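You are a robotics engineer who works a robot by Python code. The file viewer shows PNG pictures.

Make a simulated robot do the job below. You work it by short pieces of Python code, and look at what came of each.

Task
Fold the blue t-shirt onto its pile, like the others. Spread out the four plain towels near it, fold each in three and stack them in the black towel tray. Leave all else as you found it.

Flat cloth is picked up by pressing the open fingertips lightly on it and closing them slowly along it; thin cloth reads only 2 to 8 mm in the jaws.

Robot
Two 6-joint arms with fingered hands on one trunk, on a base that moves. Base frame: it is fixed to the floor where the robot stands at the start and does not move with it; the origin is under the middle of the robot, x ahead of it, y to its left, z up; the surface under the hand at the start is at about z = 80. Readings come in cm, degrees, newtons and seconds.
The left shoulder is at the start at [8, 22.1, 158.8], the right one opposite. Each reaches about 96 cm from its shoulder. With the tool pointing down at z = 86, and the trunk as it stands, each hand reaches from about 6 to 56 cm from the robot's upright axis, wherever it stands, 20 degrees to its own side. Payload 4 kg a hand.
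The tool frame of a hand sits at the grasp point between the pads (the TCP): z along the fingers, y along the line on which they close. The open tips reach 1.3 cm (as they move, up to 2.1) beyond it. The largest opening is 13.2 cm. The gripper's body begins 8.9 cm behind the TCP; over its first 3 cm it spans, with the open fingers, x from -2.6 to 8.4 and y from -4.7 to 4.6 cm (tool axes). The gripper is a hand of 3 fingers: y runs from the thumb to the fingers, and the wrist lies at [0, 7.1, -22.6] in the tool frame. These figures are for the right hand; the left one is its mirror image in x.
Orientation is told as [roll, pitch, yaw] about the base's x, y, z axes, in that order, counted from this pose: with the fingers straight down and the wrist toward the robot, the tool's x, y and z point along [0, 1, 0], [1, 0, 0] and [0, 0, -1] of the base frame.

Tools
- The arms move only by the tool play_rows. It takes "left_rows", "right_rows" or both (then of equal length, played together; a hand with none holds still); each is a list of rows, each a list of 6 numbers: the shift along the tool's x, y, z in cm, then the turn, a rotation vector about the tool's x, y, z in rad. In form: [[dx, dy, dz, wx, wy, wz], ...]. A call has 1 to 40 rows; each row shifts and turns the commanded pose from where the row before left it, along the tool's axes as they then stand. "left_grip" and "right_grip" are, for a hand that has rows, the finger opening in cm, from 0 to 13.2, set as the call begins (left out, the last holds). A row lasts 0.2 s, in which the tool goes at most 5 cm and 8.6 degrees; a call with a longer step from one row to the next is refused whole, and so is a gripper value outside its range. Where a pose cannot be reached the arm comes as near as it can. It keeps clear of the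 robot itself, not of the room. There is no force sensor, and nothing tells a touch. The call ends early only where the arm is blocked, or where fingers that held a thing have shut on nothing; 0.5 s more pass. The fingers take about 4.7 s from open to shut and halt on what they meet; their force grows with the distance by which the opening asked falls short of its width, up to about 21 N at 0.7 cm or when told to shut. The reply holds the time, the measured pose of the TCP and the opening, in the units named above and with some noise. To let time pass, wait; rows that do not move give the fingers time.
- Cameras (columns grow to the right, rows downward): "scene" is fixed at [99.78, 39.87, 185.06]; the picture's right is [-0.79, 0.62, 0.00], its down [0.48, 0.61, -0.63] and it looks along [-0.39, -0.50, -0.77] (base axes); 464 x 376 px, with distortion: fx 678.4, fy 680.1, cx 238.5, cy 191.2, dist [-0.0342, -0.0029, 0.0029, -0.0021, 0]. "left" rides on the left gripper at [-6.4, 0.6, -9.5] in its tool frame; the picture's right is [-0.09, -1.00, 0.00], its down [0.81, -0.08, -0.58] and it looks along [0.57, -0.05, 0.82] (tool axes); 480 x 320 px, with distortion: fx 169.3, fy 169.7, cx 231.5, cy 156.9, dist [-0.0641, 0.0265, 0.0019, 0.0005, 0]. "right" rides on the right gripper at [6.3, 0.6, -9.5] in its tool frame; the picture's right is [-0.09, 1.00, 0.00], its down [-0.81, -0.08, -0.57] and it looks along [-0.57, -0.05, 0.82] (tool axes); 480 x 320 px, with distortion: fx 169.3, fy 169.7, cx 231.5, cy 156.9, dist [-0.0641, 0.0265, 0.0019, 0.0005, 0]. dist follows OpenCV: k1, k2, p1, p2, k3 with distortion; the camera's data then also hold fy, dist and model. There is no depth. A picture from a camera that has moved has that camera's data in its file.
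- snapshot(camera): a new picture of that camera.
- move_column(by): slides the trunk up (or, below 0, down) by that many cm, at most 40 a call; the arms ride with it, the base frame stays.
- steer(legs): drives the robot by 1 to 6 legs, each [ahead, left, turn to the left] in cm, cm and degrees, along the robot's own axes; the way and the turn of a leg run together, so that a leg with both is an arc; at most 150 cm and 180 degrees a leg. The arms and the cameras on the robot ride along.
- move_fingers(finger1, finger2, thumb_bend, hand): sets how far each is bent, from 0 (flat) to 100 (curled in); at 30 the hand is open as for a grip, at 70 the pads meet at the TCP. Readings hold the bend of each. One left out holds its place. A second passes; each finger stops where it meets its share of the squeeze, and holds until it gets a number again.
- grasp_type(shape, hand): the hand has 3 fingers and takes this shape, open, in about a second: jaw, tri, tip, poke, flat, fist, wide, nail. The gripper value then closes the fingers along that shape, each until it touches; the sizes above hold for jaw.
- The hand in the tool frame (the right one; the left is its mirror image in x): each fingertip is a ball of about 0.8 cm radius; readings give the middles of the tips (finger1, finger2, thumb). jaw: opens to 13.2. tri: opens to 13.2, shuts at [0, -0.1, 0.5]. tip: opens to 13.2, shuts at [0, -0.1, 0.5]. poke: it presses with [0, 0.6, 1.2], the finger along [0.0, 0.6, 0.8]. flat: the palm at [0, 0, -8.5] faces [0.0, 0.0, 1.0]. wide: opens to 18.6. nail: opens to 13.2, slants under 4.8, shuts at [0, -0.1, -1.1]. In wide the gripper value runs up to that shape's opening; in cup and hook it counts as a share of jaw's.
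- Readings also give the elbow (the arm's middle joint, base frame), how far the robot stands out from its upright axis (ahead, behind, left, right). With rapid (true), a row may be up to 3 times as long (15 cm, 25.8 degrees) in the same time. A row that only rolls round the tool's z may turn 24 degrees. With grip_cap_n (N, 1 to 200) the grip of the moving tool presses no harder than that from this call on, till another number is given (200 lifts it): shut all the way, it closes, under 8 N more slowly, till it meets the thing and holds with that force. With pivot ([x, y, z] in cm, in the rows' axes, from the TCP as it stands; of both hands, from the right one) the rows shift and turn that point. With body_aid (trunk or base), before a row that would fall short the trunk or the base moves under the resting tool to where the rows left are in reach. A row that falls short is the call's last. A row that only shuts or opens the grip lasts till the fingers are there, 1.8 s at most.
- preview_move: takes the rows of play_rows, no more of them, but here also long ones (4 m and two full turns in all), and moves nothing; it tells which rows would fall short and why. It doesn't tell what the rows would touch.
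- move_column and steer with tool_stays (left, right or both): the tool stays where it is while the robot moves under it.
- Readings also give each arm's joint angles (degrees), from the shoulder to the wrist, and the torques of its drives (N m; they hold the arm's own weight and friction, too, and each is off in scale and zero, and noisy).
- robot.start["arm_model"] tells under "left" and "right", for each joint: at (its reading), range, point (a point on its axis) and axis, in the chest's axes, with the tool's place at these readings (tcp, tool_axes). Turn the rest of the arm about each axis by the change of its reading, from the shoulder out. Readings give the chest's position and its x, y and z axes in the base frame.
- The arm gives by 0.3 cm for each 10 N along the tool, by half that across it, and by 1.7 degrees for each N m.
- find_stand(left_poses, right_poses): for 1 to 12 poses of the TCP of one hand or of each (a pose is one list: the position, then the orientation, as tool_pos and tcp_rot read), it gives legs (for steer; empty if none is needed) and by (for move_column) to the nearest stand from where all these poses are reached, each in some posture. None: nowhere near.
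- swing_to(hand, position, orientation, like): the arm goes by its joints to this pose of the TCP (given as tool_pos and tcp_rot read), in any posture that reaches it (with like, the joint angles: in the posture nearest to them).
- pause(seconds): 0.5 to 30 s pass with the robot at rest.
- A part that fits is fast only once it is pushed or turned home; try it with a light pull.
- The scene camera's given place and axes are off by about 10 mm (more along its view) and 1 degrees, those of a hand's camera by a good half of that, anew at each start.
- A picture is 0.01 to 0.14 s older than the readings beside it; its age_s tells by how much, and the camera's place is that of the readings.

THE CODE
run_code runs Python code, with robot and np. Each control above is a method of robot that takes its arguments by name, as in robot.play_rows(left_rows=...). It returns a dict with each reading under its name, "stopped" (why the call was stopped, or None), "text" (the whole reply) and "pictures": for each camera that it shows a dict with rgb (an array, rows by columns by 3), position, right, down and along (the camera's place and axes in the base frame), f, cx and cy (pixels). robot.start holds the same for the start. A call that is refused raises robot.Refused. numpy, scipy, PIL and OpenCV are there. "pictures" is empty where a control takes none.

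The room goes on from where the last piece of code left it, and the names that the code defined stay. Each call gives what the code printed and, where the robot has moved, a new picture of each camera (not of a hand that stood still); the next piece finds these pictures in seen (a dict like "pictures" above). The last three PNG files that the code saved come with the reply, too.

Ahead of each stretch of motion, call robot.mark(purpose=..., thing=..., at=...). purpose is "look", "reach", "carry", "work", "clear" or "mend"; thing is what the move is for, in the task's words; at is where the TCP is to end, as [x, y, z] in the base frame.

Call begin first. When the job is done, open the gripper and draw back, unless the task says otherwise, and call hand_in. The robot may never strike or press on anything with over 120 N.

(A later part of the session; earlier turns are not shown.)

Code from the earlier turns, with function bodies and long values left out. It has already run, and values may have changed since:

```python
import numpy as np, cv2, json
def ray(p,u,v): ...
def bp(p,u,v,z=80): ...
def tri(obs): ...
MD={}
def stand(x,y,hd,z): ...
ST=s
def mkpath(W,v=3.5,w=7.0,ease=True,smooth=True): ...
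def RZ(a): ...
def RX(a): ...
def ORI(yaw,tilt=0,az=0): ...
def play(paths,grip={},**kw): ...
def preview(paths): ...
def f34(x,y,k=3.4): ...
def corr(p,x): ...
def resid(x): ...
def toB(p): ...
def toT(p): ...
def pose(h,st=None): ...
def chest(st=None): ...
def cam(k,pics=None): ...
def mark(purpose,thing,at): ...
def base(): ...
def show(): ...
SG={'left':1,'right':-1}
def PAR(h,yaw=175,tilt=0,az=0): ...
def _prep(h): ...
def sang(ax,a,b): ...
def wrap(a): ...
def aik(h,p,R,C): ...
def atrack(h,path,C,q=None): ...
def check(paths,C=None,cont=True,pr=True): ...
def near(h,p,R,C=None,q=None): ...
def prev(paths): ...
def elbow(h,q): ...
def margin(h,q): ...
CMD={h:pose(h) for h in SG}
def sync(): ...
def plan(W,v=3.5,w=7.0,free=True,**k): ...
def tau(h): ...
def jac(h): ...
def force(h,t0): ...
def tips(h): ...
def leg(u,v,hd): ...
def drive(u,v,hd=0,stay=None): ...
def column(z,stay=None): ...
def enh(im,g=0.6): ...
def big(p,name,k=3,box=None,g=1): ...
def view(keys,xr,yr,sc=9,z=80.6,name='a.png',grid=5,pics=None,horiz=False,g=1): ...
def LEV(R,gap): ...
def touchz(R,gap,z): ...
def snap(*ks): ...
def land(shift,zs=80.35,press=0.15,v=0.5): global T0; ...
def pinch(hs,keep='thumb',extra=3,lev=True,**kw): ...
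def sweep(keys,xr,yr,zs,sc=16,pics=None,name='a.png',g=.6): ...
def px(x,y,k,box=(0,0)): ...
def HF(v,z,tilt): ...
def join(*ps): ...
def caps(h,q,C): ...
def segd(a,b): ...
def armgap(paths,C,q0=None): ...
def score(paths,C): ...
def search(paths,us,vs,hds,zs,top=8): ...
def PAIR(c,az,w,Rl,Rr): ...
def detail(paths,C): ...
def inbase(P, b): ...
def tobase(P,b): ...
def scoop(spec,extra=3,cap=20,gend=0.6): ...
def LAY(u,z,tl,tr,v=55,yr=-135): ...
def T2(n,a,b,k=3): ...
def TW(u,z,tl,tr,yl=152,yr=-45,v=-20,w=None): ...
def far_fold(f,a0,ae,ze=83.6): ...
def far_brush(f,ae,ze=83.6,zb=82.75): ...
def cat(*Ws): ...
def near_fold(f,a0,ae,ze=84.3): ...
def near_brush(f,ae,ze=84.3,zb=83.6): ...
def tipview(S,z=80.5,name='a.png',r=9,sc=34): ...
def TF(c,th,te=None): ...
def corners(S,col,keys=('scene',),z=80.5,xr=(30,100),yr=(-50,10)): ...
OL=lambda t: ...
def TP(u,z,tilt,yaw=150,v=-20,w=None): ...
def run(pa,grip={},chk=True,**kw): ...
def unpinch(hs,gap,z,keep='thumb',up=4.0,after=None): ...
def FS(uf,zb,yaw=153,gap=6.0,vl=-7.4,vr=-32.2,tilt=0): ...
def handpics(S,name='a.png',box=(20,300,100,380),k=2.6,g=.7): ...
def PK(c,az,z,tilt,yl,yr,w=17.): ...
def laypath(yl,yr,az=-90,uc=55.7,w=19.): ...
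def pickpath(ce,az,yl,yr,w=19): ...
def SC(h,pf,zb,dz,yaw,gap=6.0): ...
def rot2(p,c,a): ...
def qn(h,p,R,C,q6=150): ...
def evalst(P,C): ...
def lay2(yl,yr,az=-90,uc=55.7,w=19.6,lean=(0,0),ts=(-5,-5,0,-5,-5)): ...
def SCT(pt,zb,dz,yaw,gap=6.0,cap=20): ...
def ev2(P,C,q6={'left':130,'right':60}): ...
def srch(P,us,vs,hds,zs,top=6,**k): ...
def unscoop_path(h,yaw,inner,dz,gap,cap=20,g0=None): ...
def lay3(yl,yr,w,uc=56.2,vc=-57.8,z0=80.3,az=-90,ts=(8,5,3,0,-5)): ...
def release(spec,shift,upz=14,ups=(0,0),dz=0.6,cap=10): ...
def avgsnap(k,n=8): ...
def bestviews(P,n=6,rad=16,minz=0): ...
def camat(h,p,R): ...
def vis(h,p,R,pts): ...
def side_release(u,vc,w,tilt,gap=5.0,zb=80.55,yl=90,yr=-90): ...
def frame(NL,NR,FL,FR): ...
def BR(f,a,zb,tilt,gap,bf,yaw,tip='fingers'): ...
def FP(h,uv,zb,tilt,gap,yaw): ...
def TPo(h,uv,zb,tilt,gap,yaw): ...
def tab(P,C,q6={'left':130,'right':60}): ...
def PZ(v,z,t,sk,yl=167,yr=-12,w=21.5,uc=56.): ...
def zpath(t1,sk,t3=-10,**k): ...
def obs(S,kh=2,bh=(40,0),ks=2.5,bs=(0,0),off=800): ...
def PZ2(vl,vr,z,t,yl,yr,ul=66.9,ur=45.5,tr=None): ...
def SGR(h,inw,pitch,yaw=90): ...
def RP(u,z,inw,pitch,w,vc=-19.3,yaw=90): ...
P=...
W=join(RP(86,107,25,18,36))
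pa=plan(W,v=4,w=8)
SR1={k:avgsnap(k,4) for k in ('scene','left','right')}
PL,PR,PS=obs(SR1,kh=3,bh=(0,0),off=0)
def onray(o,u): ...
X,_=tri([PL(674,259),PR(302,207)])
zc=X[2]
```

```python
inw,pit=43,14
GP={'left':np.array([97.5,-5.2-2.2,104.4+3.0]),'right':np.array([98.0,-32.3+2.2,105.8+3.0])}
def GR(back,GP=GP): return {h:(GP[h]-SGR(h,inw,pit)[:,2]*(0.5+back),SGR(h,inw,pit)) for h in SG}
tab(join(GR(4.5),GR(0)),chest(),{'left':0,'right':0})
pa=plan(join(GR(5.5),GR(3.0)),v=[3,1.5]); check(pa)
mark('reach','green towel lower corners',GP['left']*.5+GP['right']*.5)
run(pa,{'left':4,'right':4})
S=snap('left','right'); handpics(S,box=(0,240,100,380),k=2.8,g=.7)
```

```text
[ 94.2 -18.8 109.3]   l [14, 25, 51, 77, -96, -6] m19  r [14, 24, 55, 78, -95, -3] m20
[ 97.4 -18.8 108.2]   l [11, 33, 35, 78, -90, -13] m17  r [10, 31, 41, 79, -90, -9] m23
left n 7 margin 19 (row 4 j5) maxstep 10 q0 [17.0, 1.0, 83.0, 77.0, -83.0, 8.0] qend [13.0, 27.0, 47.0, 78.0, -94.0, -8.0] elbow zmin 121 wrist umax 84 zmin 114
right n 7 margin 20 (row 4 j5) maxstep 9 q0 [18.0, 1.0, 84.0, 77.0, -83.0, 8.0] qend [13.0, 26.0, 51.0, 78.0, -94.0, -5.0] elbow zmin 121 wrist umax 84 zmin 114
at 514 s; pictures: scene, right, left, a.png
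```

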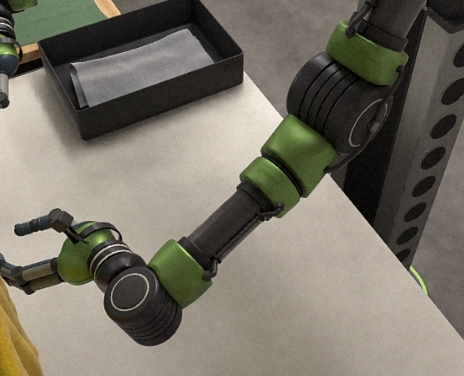

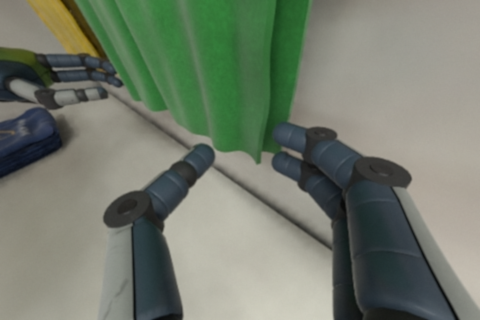

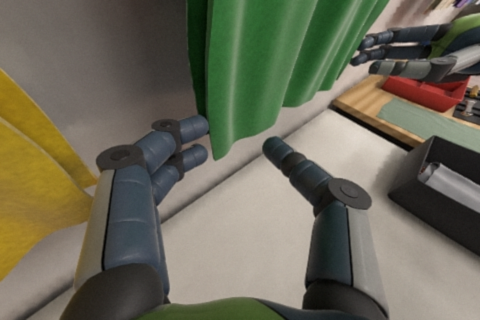

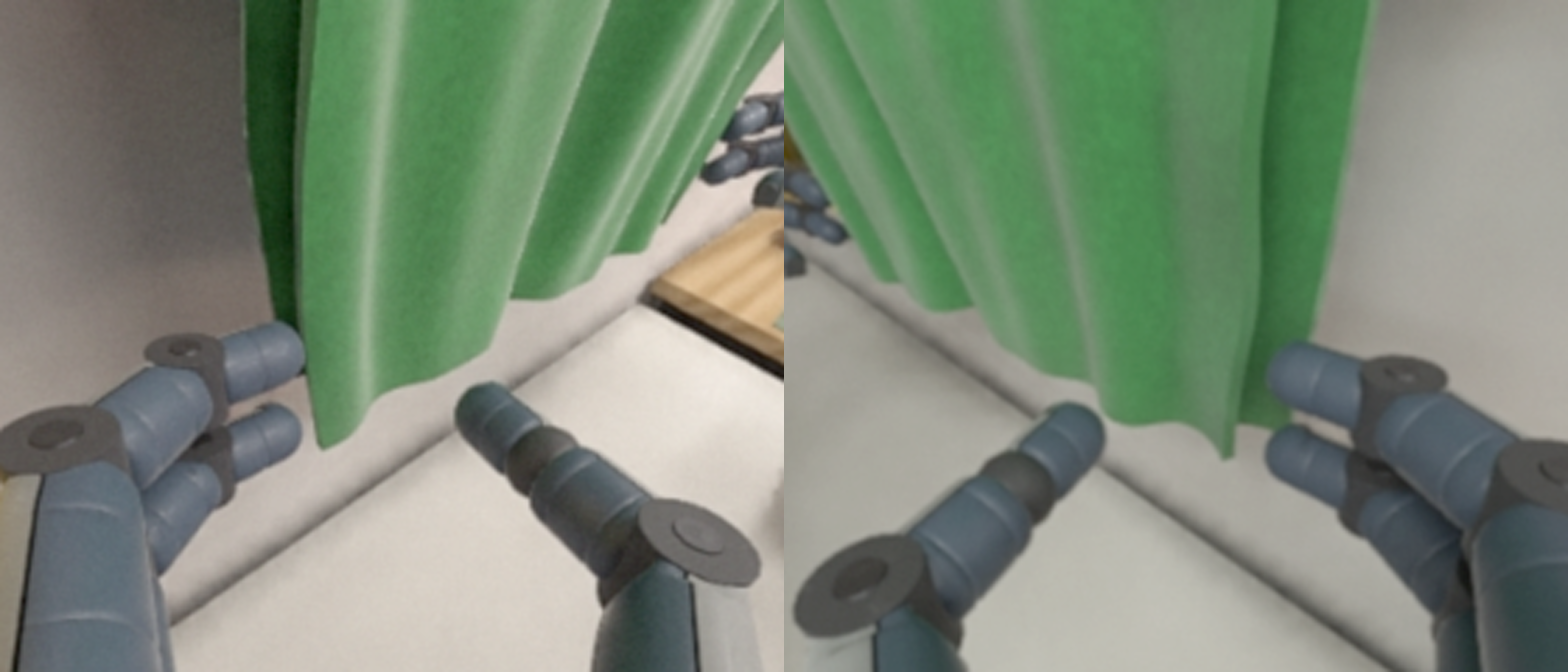

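```python
L2,R2,_=obs(S,kh=2.8,bh=(100,0),off=784)
print(tri([PL(674,259),PR(302,207),L2(324,448)]),tri([PL(1094,179),PR(715,228),R2(1229,460)]))
print('back right',tri([PR(754,216),R2(1292,428)]))
for h in SG: print(tips(h).round(1))
GP={'left':np.array([97.9,-7.5,107.4]),'right':np.array([98.3,-30.0,108.8])}
pa=plan(join(GR(0,GP)),v=1.0,free=False); check(pa)
run(pa)
for h in SG: print(tips(h).round(1))
S=snap('left','right'); handpics(S,box=(0,240,100,380),k=2.8,g=.7)
```

```text
(array([ 97.52467027,  -5.37239082, 104.37052797]), [array([0.4, 0.1]), array([-0.4,  0.8]), array([-1. , -1.4])]) (array([ 98.09446345, -32.07875381, 105.76103664]), [array([-0.1, -0.7]), array([0.4, 0.3]), array([-0.8,  0.5])])
back right (array([101.58992818, -32.53499247, 104.64389321]), [array([0.4, 0. ]), array([-0.6, -0.2])])
[[ 97.6  -3.6 109.1]
 [ 97.1  -3.2 106.9]
 [ 93.4  -7.4 108. ]]
[[ 98.  -33.8 110.7]
 [ 97.6 -34.3 108.4]
 [ 93.8 -30.  109.5]]
left n 6 margin 16 (row 6 j3) maxstep 3 q0 [13.0, 27.0, 47.0, 78.0, -94.0, -8.0] qend [10.0, 34.0, 34.0, 78.0, -90.0, -13.0] elbow zmin 127 wrist umax 86 zmin 113
right n 6 margin 21 (row 0 j5) maxstep 3 q0 [13.0, 26.0, 52.0, 78.0, -94.0, -5.0] qend [10.0, 31.0, 41.0, 79.0, -90.0, -9.0] elbow zmin 126 wrist umax 87 zmin 114
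[[100.2  -5.7 108.5]
 [ 99.7  -5.3 106.2]
 [ 95.9  -9.5 107.3]]
[[100.4 -31.7 110. ]
 [100.  -32.2 107.7]
 [ 96.3 -28.  108.8]]
at 516 s; pictures: scene, right, left, a.png
```

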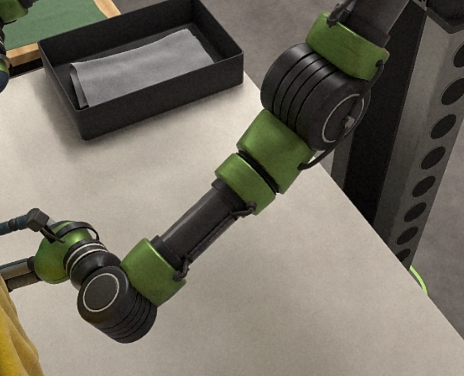

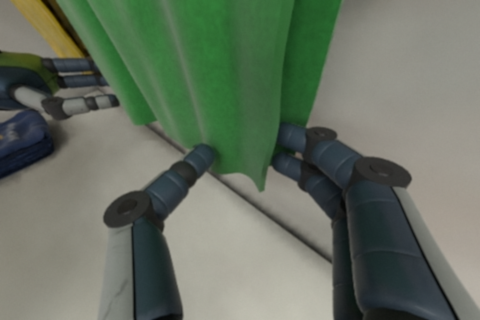

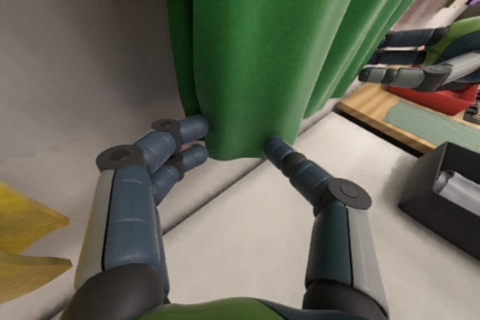

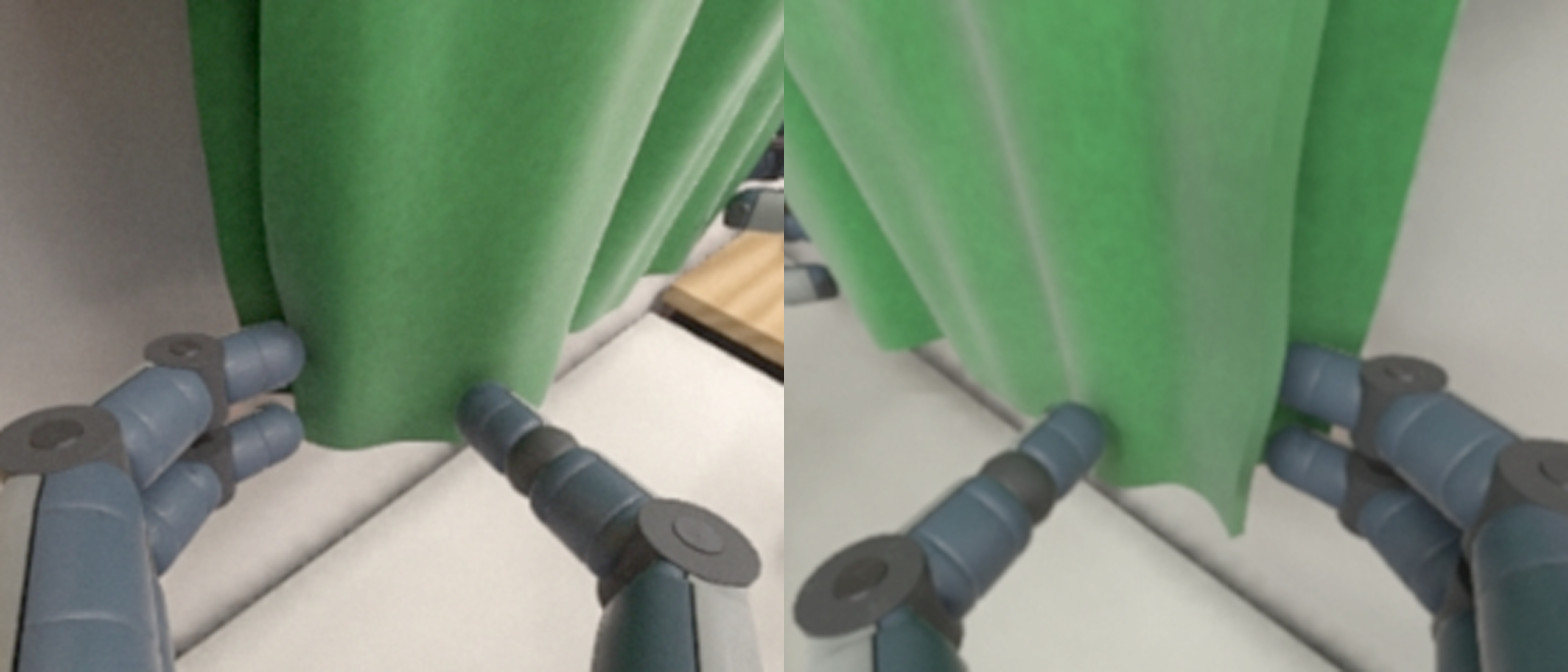

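```python
p,R=CMD['left']; d=R[:,1]*1.3-R[:,2]*0.5
pa={'left':[(p+d*t,R) for t in (0,0.25,0.5,0.75,1,1)]}
mark('reach','green towel lower corners',p+d)
run(pa,{'left':6.2})
print(tips('left').round(1))
S=snap('left','right'); handpics(S,box=(0,240,100,380),k=2.8,g=.7)
```

```text
[[101.4  -3.5 108.7]
 [100.9  -3.1 106.3]
 [ 95.7  -8.9 107.4]]
at 518 s; pictures: scene, left, a.png
```

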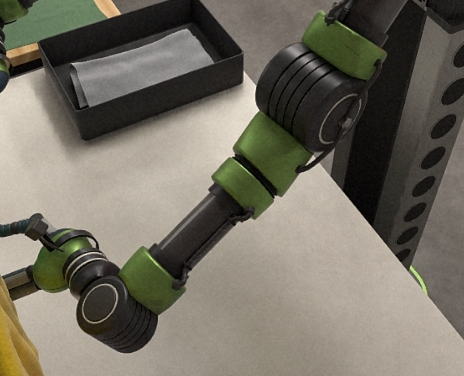

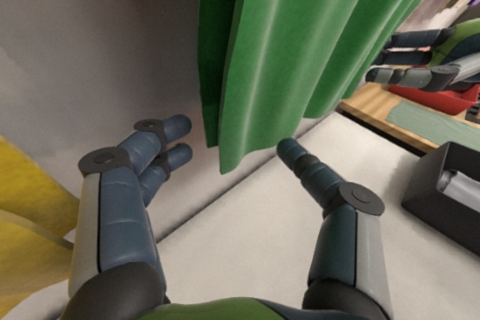

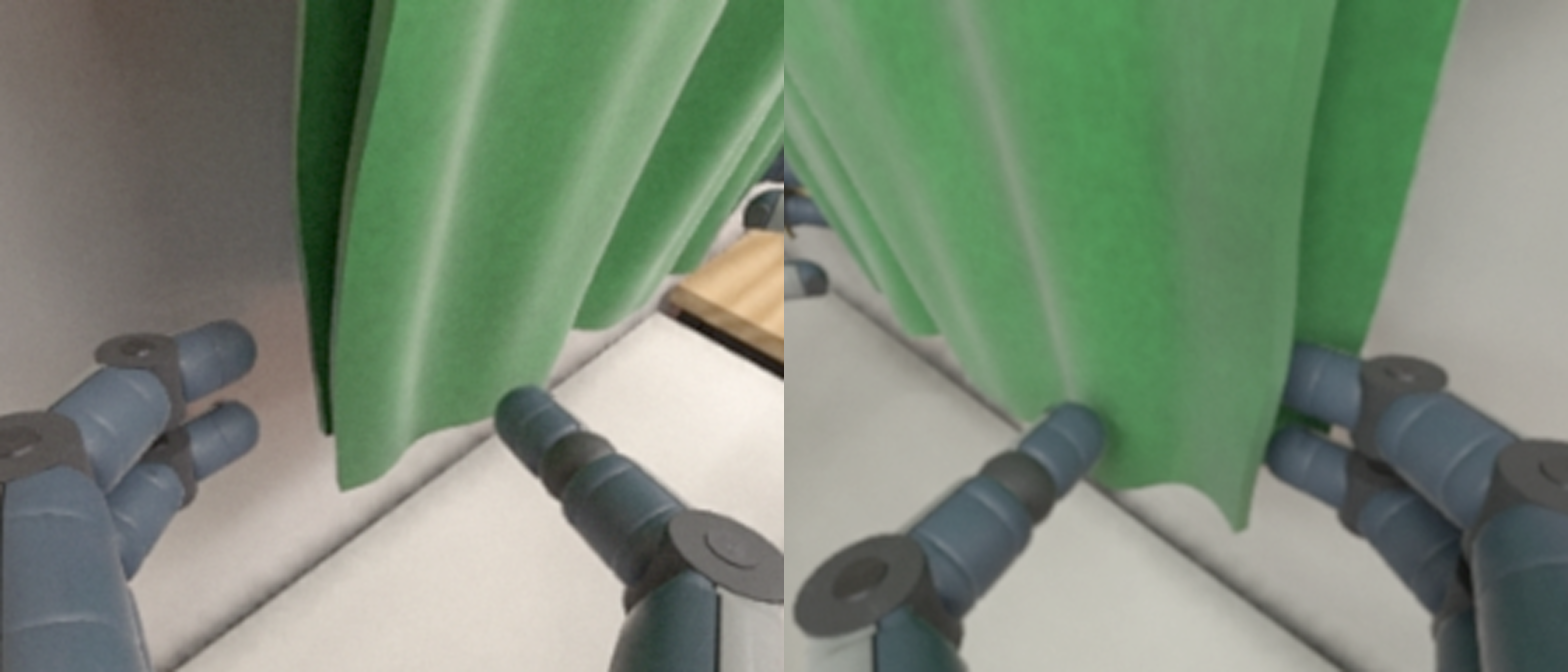

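```python
L3,R3,_=obs(S,kh=2.8,bh=(100,0),off=784)
print('front corner',tri([PR(302,207),L3(341,490),PL(674,259)]),'back corner',tri([PL(664,198),L3(329,433)]))
def edge_at(curves,zs):
    "curves: list of (obsfn, pixel list); returns the edge's (u,v) at the heights zs"
    out=[]
    for z in zs:
        Ls=[]
        for fn,pts in curves:
            pts=np.array(pts,float); t=np.linspace(0,1,60); P=np.array([np.interp(t,np.linspace(0,1,len(pts)),pts[:,k]) for k in (0,1)]).T
            Ls.append(np.array([bp(*fn(*q),z=z)[:2] for q in P]))
        D=np.linalg.norm(Ls[0][:,None]-Ls[1][None],axis=2); i,j=np.unravel_index(np.nanargmin(D),D.shape)
        out.append((z,((Ls[0][i]+Ls[1][j])/2).round(1).tolist(),round(float(D[i,j]),2)))
    return out
print(edge_at([(L3,[(341,490),(335,400),(335,320),(342,220),(358,110),(375,0)]),(L2,[(324,448),(310,400),(300,330),(298,220),(300,110),(307,0)])],[105,106.3,107.5,108.7,110]))
print(edge_at([(L3,[(341,490),(335,400),(335,320),(342,220),(358,110),(375,0)]),(PR,[(302,207),(270,160),(225,100),(180,45),(145,0)])],[105,106.3,107.5,108.7,110]))
print('back',edge_at([(L3,[(329,433),(315,380),(303,290),(297,150),(300,0)]),(PL,[(664,198),(661,150),(659,80),(657,0)])],[106.3,108.7,110]))
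```

```text
front corner (array([ 97.99937518,  -5.23631076, 104.35838877]), [array([ 1.3, -0.5]), array([3.9, 3.6]), array([-2. , -1.7])]) back corner (array([ 99.31712358,  -5.40594819, 106.12570388]), [array([-0.4,  0.1]), array([ 0.5, -0.3])])
[(105, [102.2, -7.9], 0.06), (106.3, [102.1, -7.8], 0.07), (107.5, [102.1, -7.8], 0.09), (108.7, [102.4, -8.1], 0.02), (110, [102.4, -8.1], 0.05)]
[(105, [98.1, -4.9], 0.21), (106.3, [98.1, -4.6], 0.33), (107.5, [98.1, -4.7], 0.11), (108.7, [98.1, -4.6], 0.28), (110, [98.1, -4.4], 0.13)]
back [(106.3, [100.1, -5.7], 0.04), (108.7, [100.7, -5.7], 0.04), (110, [100.5, -5.5], 0.08)]
at 518 s; pictures: none, as the robot has not moved
```

```python
p,R=CMD['left']; g0=ST['left_finger_gap']
kp=np.array([[0,101.15,-3.3],[3,99.75,-3.9],[6,99.6,-5.7],[9,99.3,-6.7],[11,98.9,-7.0],[14,98.9,-7.0]])
Ll_=[(p,R)]
for i in range(1,15):
    g=max(0,g0-0.56*(i-0.3)); tp=np.array([np.interp(i,kp[:,0],kp[:,1]),np.interp(i,kp[:,0],kp[:,2]),107.5])
    Ll_.append((tp-R@[0,g/2+.8,.55],R))
p,R=CMD['right']; Lr_=[(p+np.array([0,0.2,0])*min(1,i/6),R) for i in range(15)]
pa={'left':Ll_,'right':Lr_}; check(pa)
mark('work','green towel: pinch the lower corners',Ll_[-1][0]*.5+Lr_[-1][0]*.5)
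run(pa,{'left':0,'right':0}); show()
W={h:[(CMD[h][0]+[-6,0,1.2],SGR(h,40,20))] for h in SG}
mark('carry','green towel: draw it off the rail',W['left'][0][0]*.5+W['right'][0][0]*.5)
run(plan(W,v=1.8,free=False))
S=snap(); handpics(S,box=(0,240,100,380),k=2.8,g=.7)
```

```text
left n 14 margin 12 (row 0 j3) maxstep 2 q0 [12.0, 36.0, 30.0, 78.0, -91.0, -15.0] qend [10.0, 35.0, 33.0, 78.0, -90.0, -14.0] elbow zmin 129 wrist umax 87 zmin 113
right n 14 margin 23 (row 0 j3) maxstep 0 q0 [10.0, 31.0, 41.0, 79.0, -90.0, -9.0] qend [10.0, 31.0, 41.0, 79.0, -90.0, -9.0] elbow zmin 128 wrist umax 87 zmin 114
t 521.1 stopped None base(T) [ 25.  -19.5   0.2] chest z 158.46
  left [ 97.99  -7.13 107.63] z [ 0.71 -0.66 -0.24] y [0.68 0.73 0.01] gap 0.0 q [10.0, 34.0, 35.0, 78.0, -90.0, -13.0]
  right [ 97.94 -30.12 108.92] z [ 0.71  0.66 -0.24] y [ 0.68 -0.73  0.  ] gap 0.0 q [10.0, 30.0, 44.0, 79.0, -90.0, -8.0]
at 524 s; pictures: scene, right, left, a.png
```

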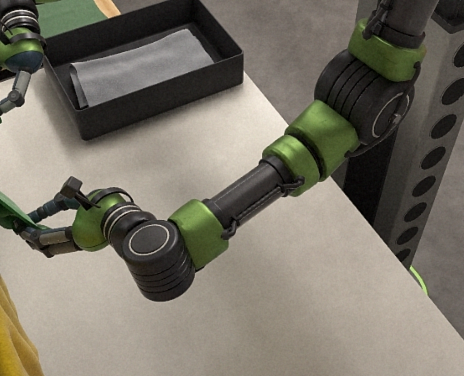

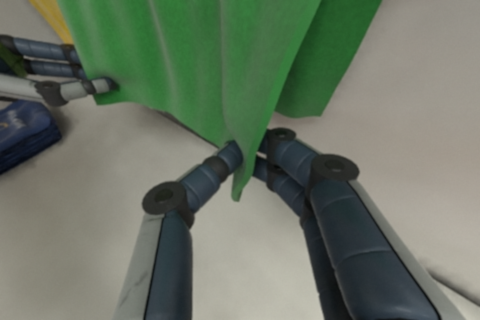

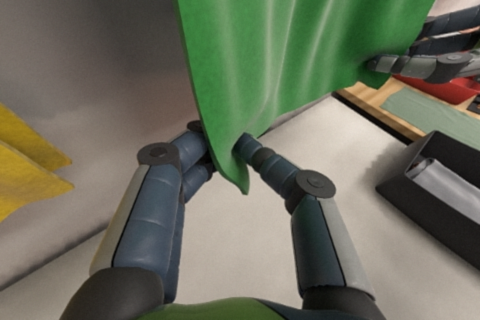

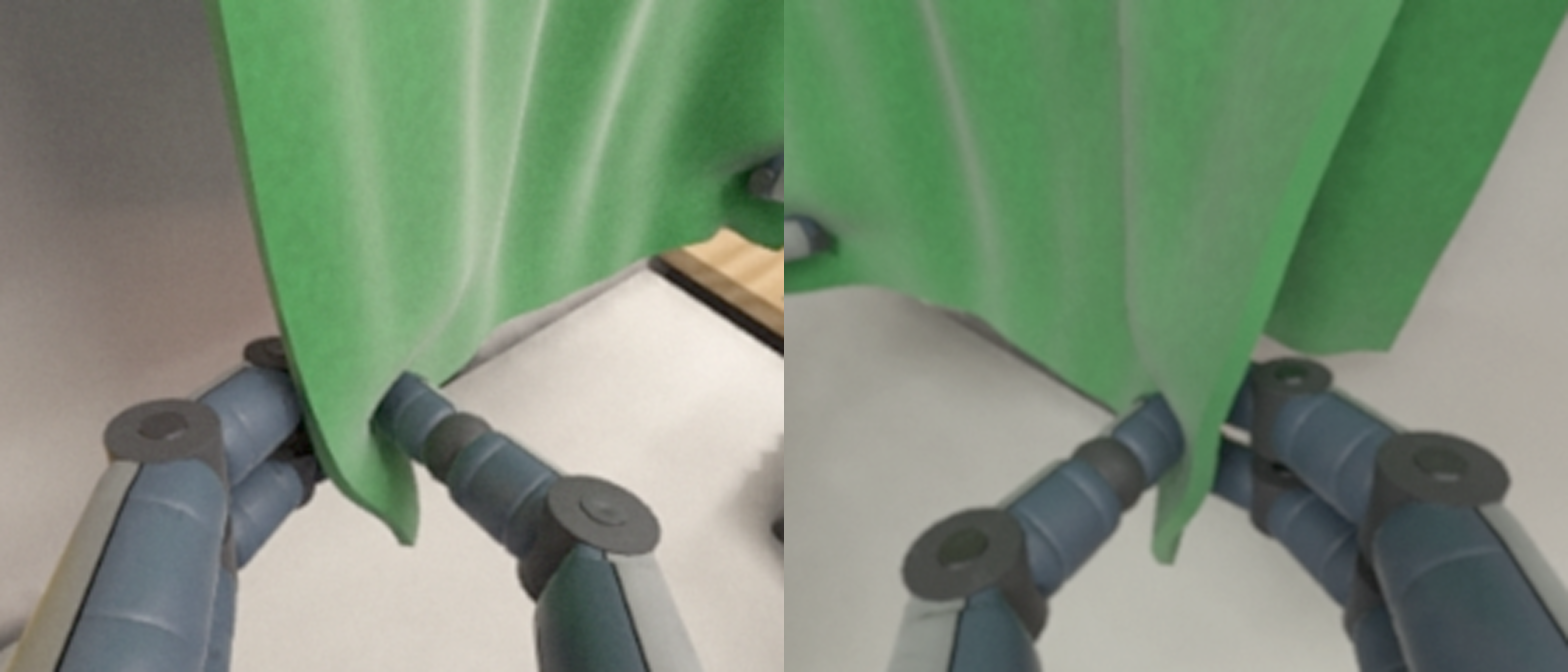

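```python
vc=-18.7; wr=22.8
W=join(RP(84,110.3,36,26,wr,vc),RP(74,108,28,38,wr,vc),RP(66,103,20,50,wr,vc),RP(57,96,13,62,wr,vc))
pa=plan(W,v=2.8,free=False); check(pa)
tab(join(RP(48,89,8,72,wr,vc),RP(42,85,5,80,wr,vc),RP(40.5,82.6,0,84,wr,vc)),chest(),{'left':60,'right':60})
mark('carry','green towel: draw it off the rail onto the table',[57,vc,96])
T0={h:tau(h) for h in SG}
run(pa); show()
S=snap(); handpics(S,box=(0,320,40,440),k=2,g=.7); big(S['scene'],'s.png',2.5)
```

```text
left n 16 margin 6 (row 9 j2) maxstep 8 q0 [10.0, 17.0, 68.0, 75.0, -91.0, 7.0] qend [-4.0, -34.0, 115.0, 48.0, -69.0, 57.0] elbow zmin 121 wrist umax 80 zmin 116
right n 16 margin 6 (row 9 j2) maxstep 7 q0 [10.0, 15.0, 72.0, 75.0, -90.0, 10.0] qend [-7.0, -34.0, 115.0, 48.0, -66.0, 59.0] elbow zmin 121 wrist umax 80 zmin 116
[ 48.  -18.7  89. ]   l [-14, -39, 107, 48, -56, 65] m24  r [-19, -39, 107, 47, -52, 70] m27
[ 42.  -18.7  85. ]   l [-26, -41, 101, 49, -47, 77] m25  r [-34, -40, 101, 48, -42, 84] m26
[ 40.5 -18.7  82.6]   l [-31, -39, 96, 51, -41, 84] m27  r [-39, -38, 96, 49, -36, 92] m28
t 528.3 stopped None base(T) [ 25.  -19.5   0.2] chest z 158.46
  left [57.09 -7.22 95.92] z [ 0.46 -0.1  -0.88] y [0.23 0.97 0.  ] gap 0.0 q [-3.0, -34.0, 114.0, 48.0, -69.0, 56.0]
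  right [ 56.9  -30.07  96.08] z [ 0.46  0.11 -0.88] y [ 0.22 -0.97  0.  ] gap 0.0 q [-7.0, -35.0, 115.0, 48.0, -66.0, 60.0]
at 528 s; pictures: scene, right, left, a.png, s.png
```

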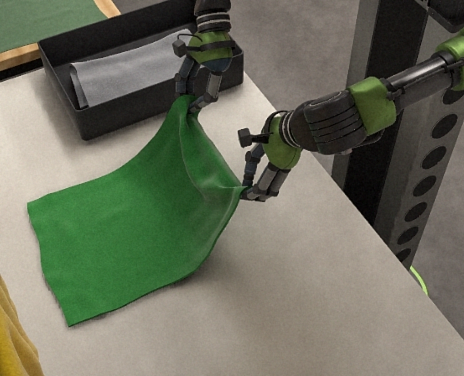

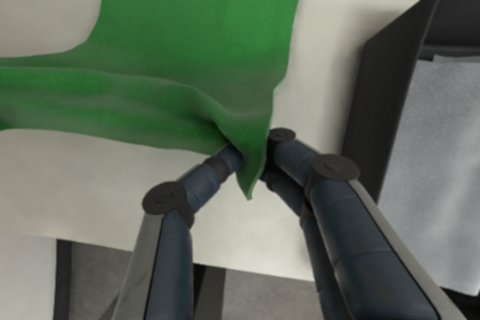

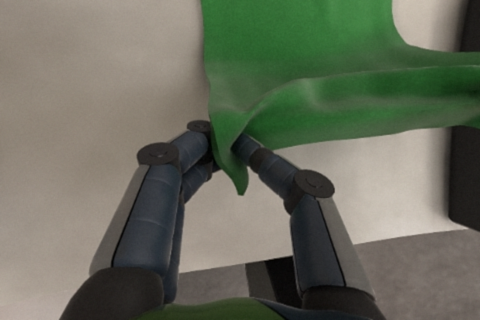

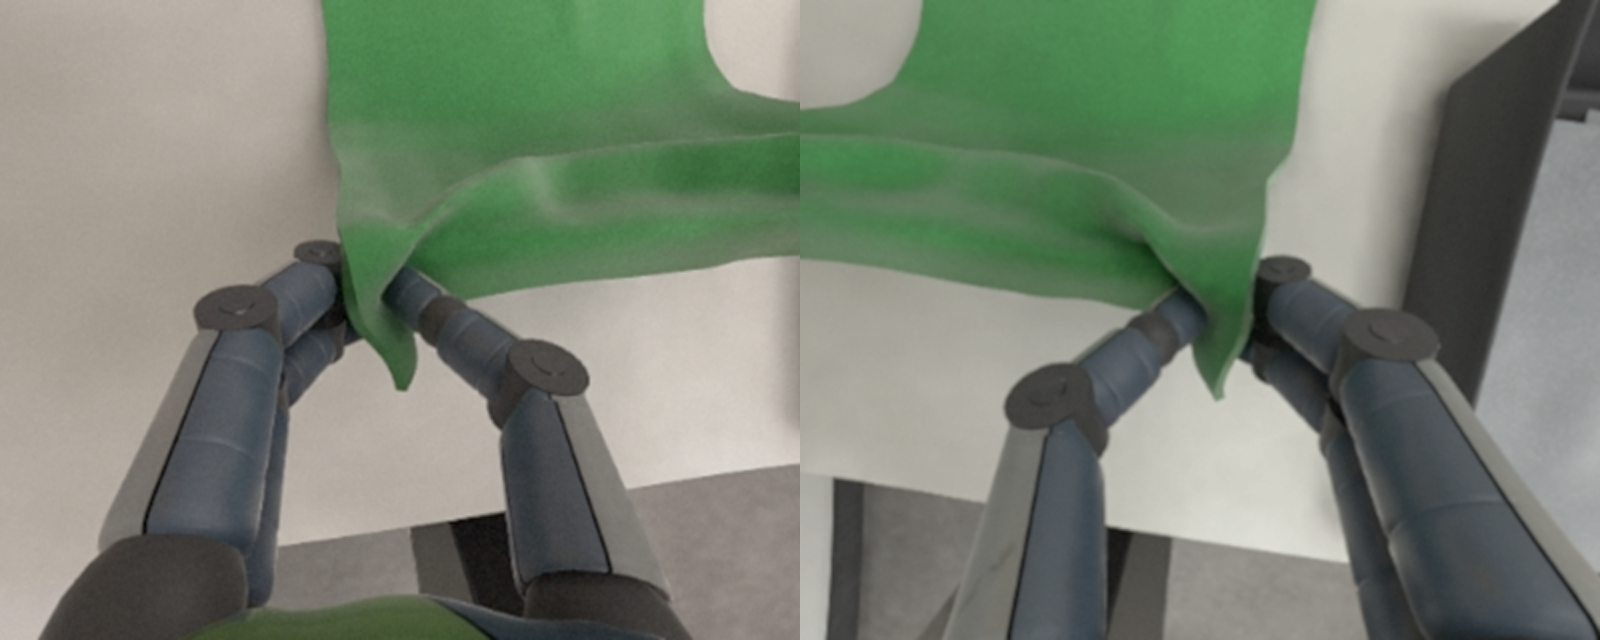

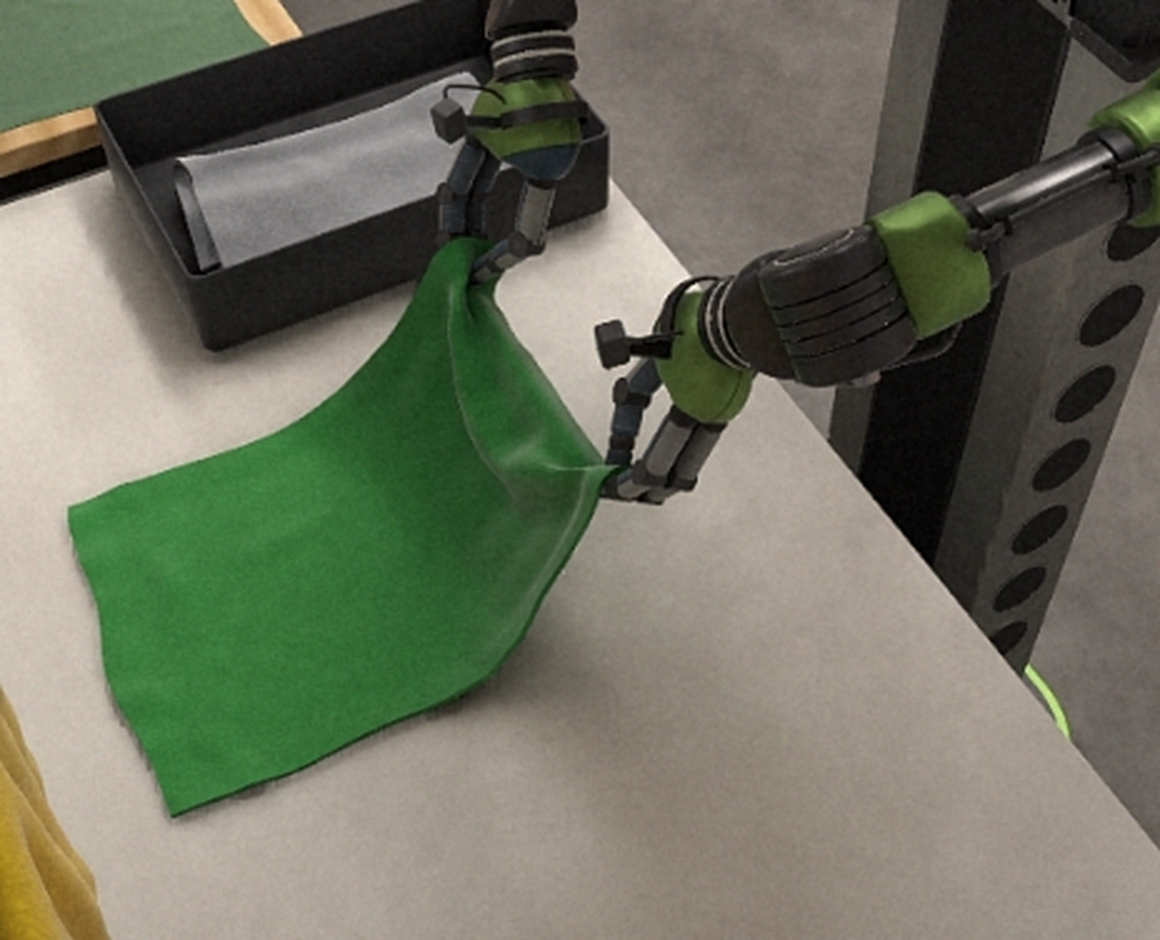

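```python
W=join(RP(49,89.5,8,70,23.4,vc),RP(43.3,86.3,3,80,23.9,vc),RP(42.3,84.6,0,84,24,vc),RP(42.1,82.5,0,86,23.8,vc))
pa=plan(W,v=[2.8,2.2,1.2,0.9],free=False); check(pa)
mark('carry','green towel: spread it on the table',[42.1,vc,82.5])
run(pa)
S=snap(); handpics(S,box=(0,320,40,440),k=2,g=.7); big(S['scene'],'s.png',2.5)
```

```text
left n 13 margin 12 (row 0 j2) maxstep 4 q0 [-4.0, -34.0, 114.0, 48.0, -69.0, 57.0] qend [-19.0, -36.0, 95.0, 49.0, -52.0, 78.0] elbow zmin 125 wrist umax 48 zmin 105
right n 13 margin 14 (row 0 j2) maxstep 5 q0 [-7.0, -34.0, 114.0, 48.0, -67.0, 60.0] qend [-25.0, -36.0, 95.0, 49.0, -48.0, 83.0] elbow zmin 125 wrist umax 48 zmin 105
at 531 s; pictures: scene, right, left, a.png, s.png
```

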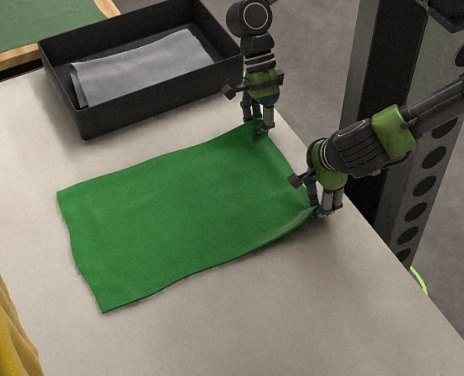

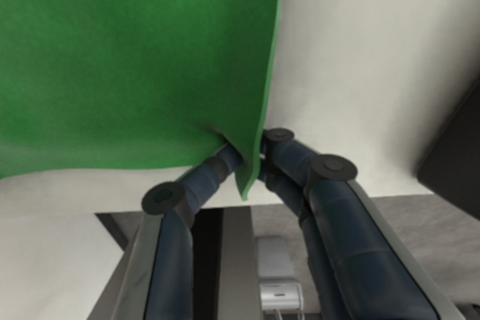

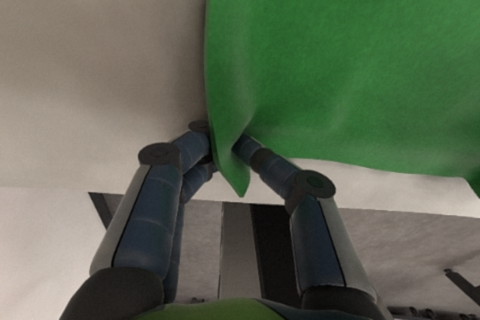

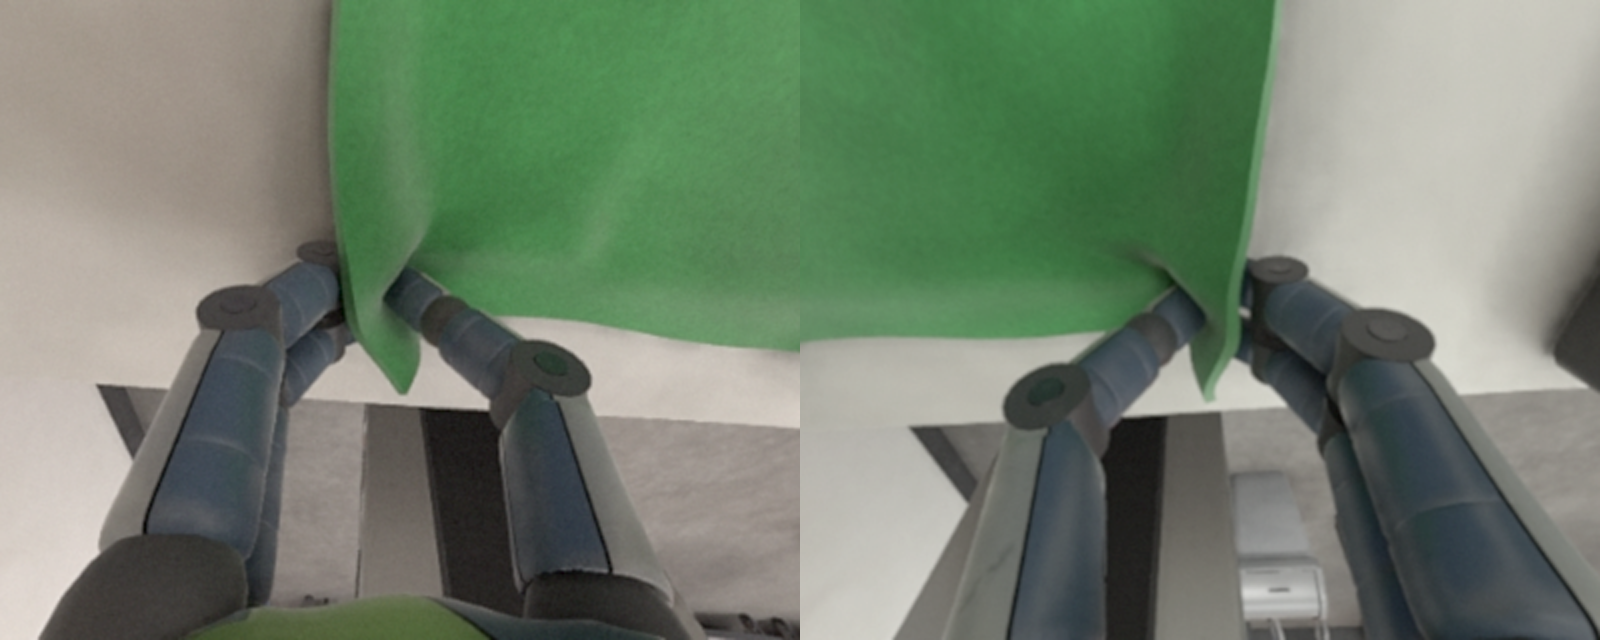

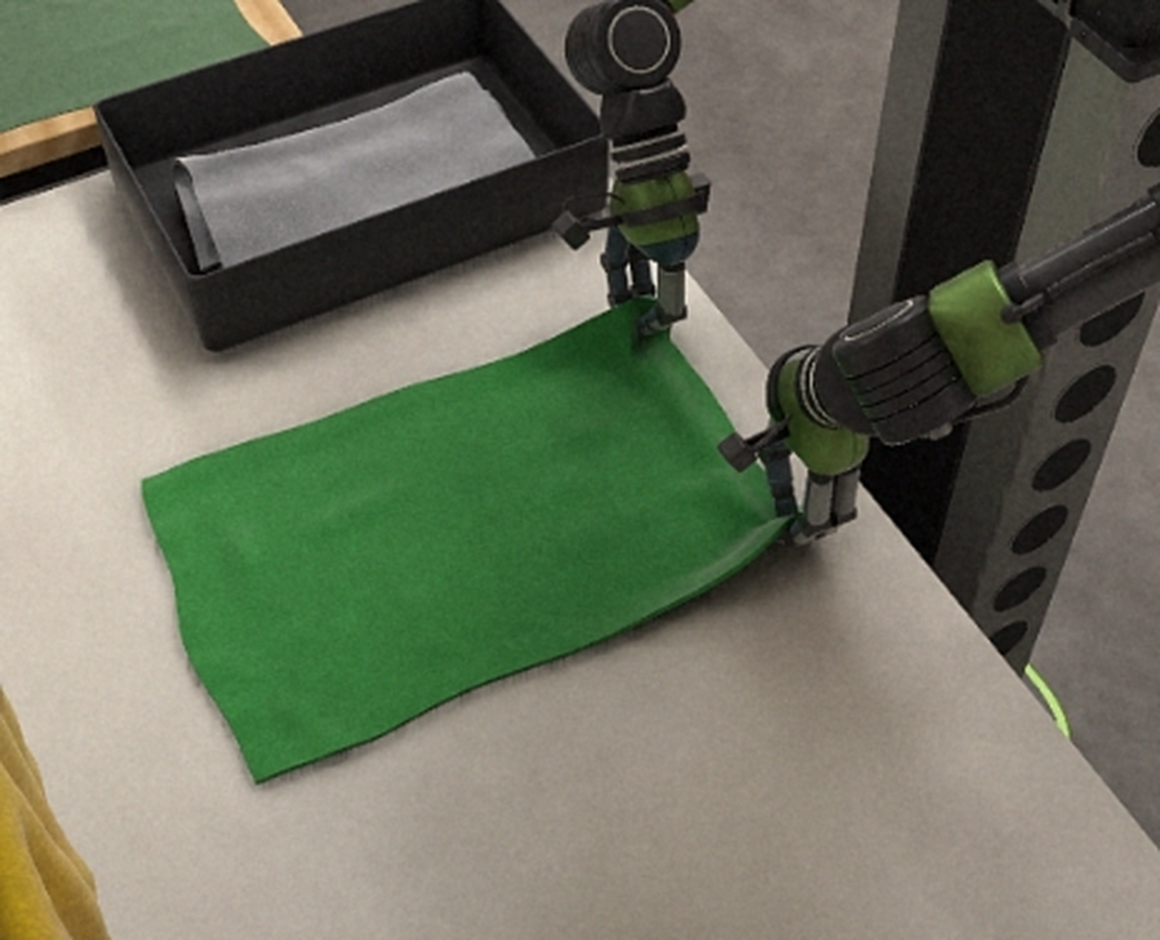

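```python
for ylp in (166,160):
    tab(join(PK((70.4,-19.8),0,84,0,ylp,-11,21.5),PK((70.4,-19.8),0,81.6,0,ylp,-11,21.5)),chest())
def open_side(gap=5.0):
    n=int(np.ceil(gap/0.56))+1; out={}
    for h in SG:
        p,R=CMD[h]; d=R[:,1].copy(); d[2]=0; d/=np.linalg.norm(d)
        out[h]=[(p+d*min(gap,max(0,0.56*(i-0.3)))/2,R) for i in range(n+1)]
    return out
O=open_side(5.0)
up=mkpath({h:[O[h][-1],(O[h][-1][0]+[0.3,SG[h]*0.4,1.8],O[h][-1][1]),(O[h][-1][0]+[9,-SG[h]*0.5,7],ORI(SG[h]*90+25,0,0))] for h in SG},2.8,8)
pa={h:O[h]+up[h][1:] for h in SG}; check(pa)
mark('clear','green towel',pa['left'][-1][0]*.5+pa['right'][-1][0]*.5)
run(pa,{'left':5.0,'right':5.0})
S={k:avgsnap(k,3) for k in ('scene',)}; big(S['scene'],'s.png',2.5)
view(['scene'],(34,92),(-40,2),sc=16,z=80.5,pics=S,name='b.png',g=.7)
```

```text
[ 70.4 -19.8  84. ]   l [-19, -4, 76, -5, -32, 188] m-16  r [-12, 19, 46, 15, -102, 21] m13
[ 70.4 -19.8  81.6]   l [-19, -2, 69, -6, -27, 189] m-17  r [-12, 24, 33, 15, -95, 19] m15
[ 70.4 -19.8  84. ]   l [-17, -4, 76, 4, -32, 175] m-3  r [-12, 19, 46, 15, -102, 21] m13
[ 70.4 -19.8  81.6]   l [-17, -2, 69, 4, -27, 174] m-2  r [-12, 24, 33, 15, -95, 19] m15
left n 17 margin 7 (row 12 j2) maxstep 9 q0 [-18.0, -36.0, 95.0, 49.0, -52.0, 78.0] qend [-5.0, -32.0, 107.0, 40.0, -60.0, 103.0] elbow zmin 125 wrist umax 48 zmin 105
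right n 17 margin 12 (row 14 j2) maxstep 7 q0 [-25.0, -36.0, 95.0, 49.0, -48.0, 83.0] qend [-6.0, -24.0, 102.0, 38.0, -93.0, 68.0] elbow zmin 123 wrist umax 54 zmin 105
at 536 s; pictures: scene, right, left, s.png, b.png
```

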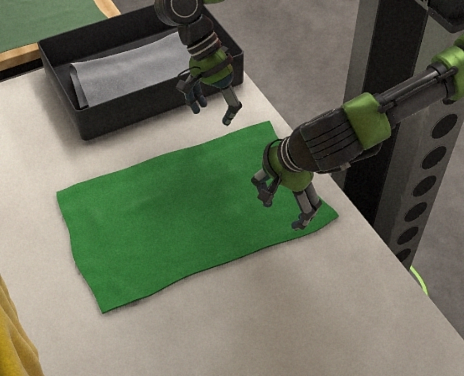

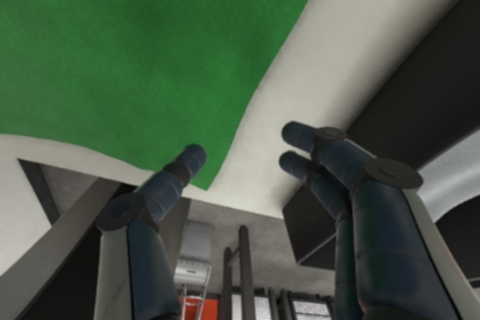

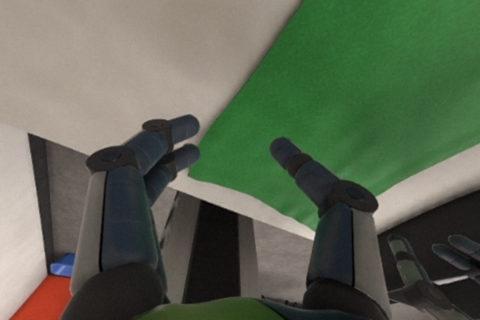

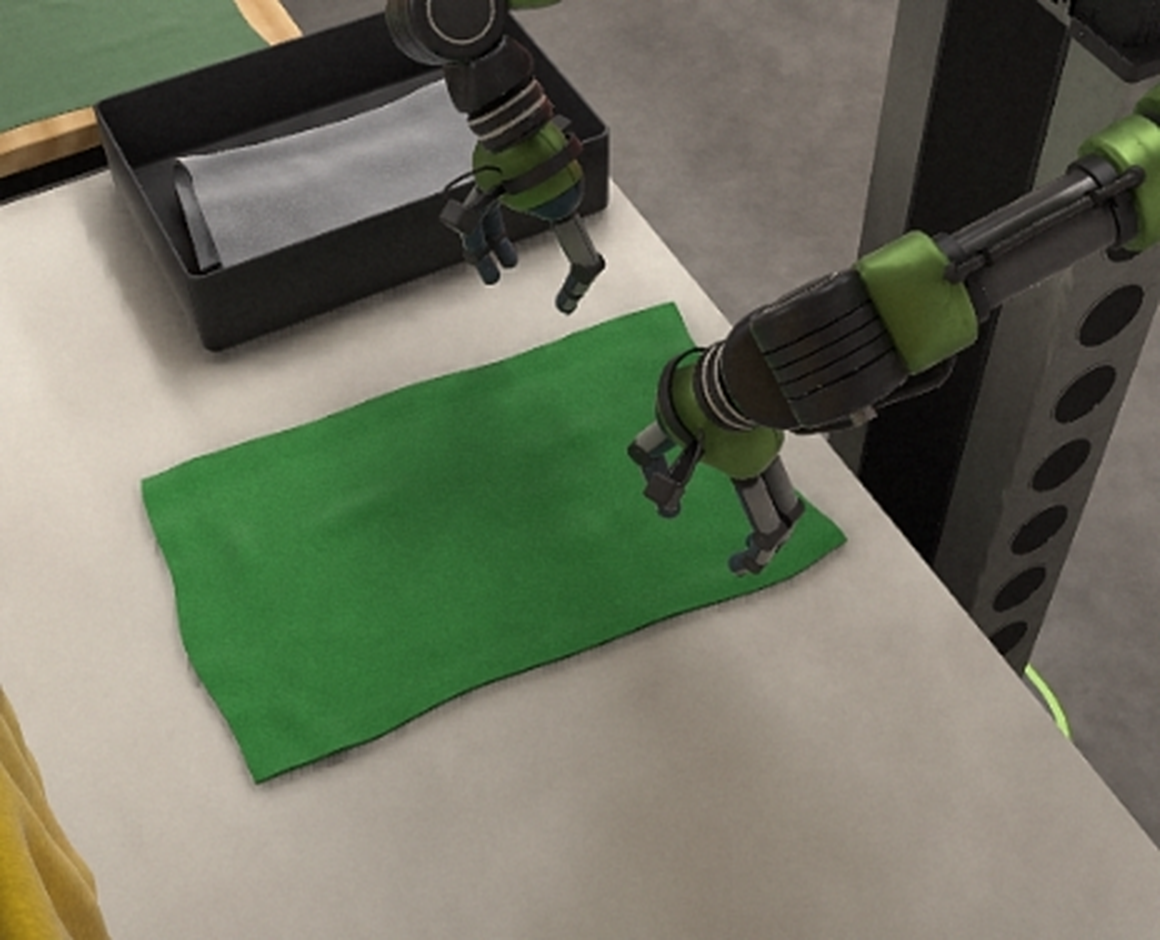

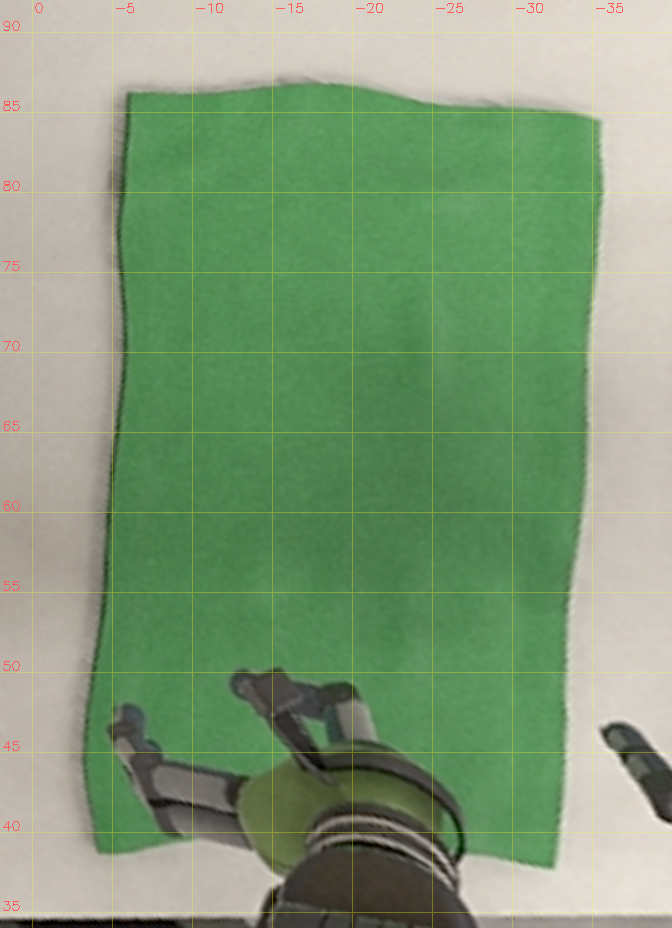

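```python
cs=cam('scene',S)
FL=bp(cs,*px(258,781,2.5),z=80.4); FR=bp(cs,*px(142,481,2.5),z=80.5); print(FL.round(1),FR.round(1))
e=(FL-FR)[:2]; azg=np.degrees(np.arctan2(-e[0],e[1])); n_=np.array([np.cos(np.radians(azg)),np.sin(np.radians(azg))])
cP=(FL+FR)[:2]/2+0.25*n_-15.2*n_; cP[1]=-20.15; print(azg,cP)
ylp,yrp,wp=173,-8,21.2
P=join(PK(cP,azg,85,0,ylp,yrp,wp),PK(cP,azg,81.6,0,ylp,yrp,wp),PK(cP,azg,88.7,6,ylp,yrp,wp))
o=srch(P,(23,25),(-26,-28,-30),(0,4,8),(158.5,),top=10)
```

```text
[86.  -6.1 80.4] [ 84.5 -35.4  80.5]
-3.042661485242467 [ 70.30673654 -20.15      ]
[(6.3, 8.2, 25, -30, 4, 158.5), (5.7, 8.2, 23, -30, 8, 158.5), (5.4, 8.2, 25, -30, 8, 158.5), (0.1, 8.2, 25, -28, 4, 158.5), (-0.0, 8.2, 23, -28, 8, 158.5), (-0.6, 8.2, 25, -28, 8, 158.5), (-0.9, 8.2, 25, -28, 0, 158.5), (-99, -99, 23, -26, 0, 158.5), (-5.7, -99.0, 23, -26, 4, 158.5), (-6.0, -99.0, 23, -26, 8, 158.5)]
at 536 s; pictures: none, as the robot has not moved
```

```python
PS1=(24,-30,6)
PH=PK(cP,azg,86.0,0,ylp,yrp,wp)
Hc=inbase(tobase(PH,PS1),base())
pa=plan(join(Hc),v=3.5,w=8.3,free=False); check(pa); print(Hc['left'][0],Hc['right'][0])
mark('reach','green towel one-third line',[*cP,81.6])
run(pa); drive(*PS1); show()
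S=snap(); tipview(S,r=16,sc=20); view(['scene'],(34,92),(-40,2),sc=16,z=80.5,pics=S,name='b.png',g=.7)
```

```text
left n 9 margin 5 (row 9 j6) maxstep 10 q0 [-5.0, -32.0, 107.0, 40.0, -60.0, 103.0] qend [-8.0, -2.0, 78.0, 8.0, -36.0, 167.0] elbow zmin 121 wrist umax 67 zmin 109
right n 9 margin 11 (row 7 j5) maxstep 9 q0 [-6.0, -24.0, 102.0, 38.0, -93.0, 68.0] qend [-18.0, 19.0, 50.0, 22.0, -103.0, 33.0] elbow zmin 121 wrist umax 77 zmin 109
[73.65456211 -3.89843079 86.        ] [ 70.41394576 -24.84928771  86.        ]
t 541.1 stopped None base(T) [ 24.  -29.7   6.2] chest z 158.46
  left [71.11 -9.4  85.9 ] z [-0.  0. -1.] y [-0.98  0.17  0.  ] gap 5.09 q [-8.0, -3.0, 78.0, 8.0, -36.0, 167.0]
  right [ 69.88 -30.76  85.98] z [-0. -0. -1.] y [ 0.98 -0.19 -0.  ] gap 5.02 q [-18.0, 18.0, 52.0, 22.0, -103.0, 34.0]
at 541 s; pictures: scene, right, left, a.png, b.png
```

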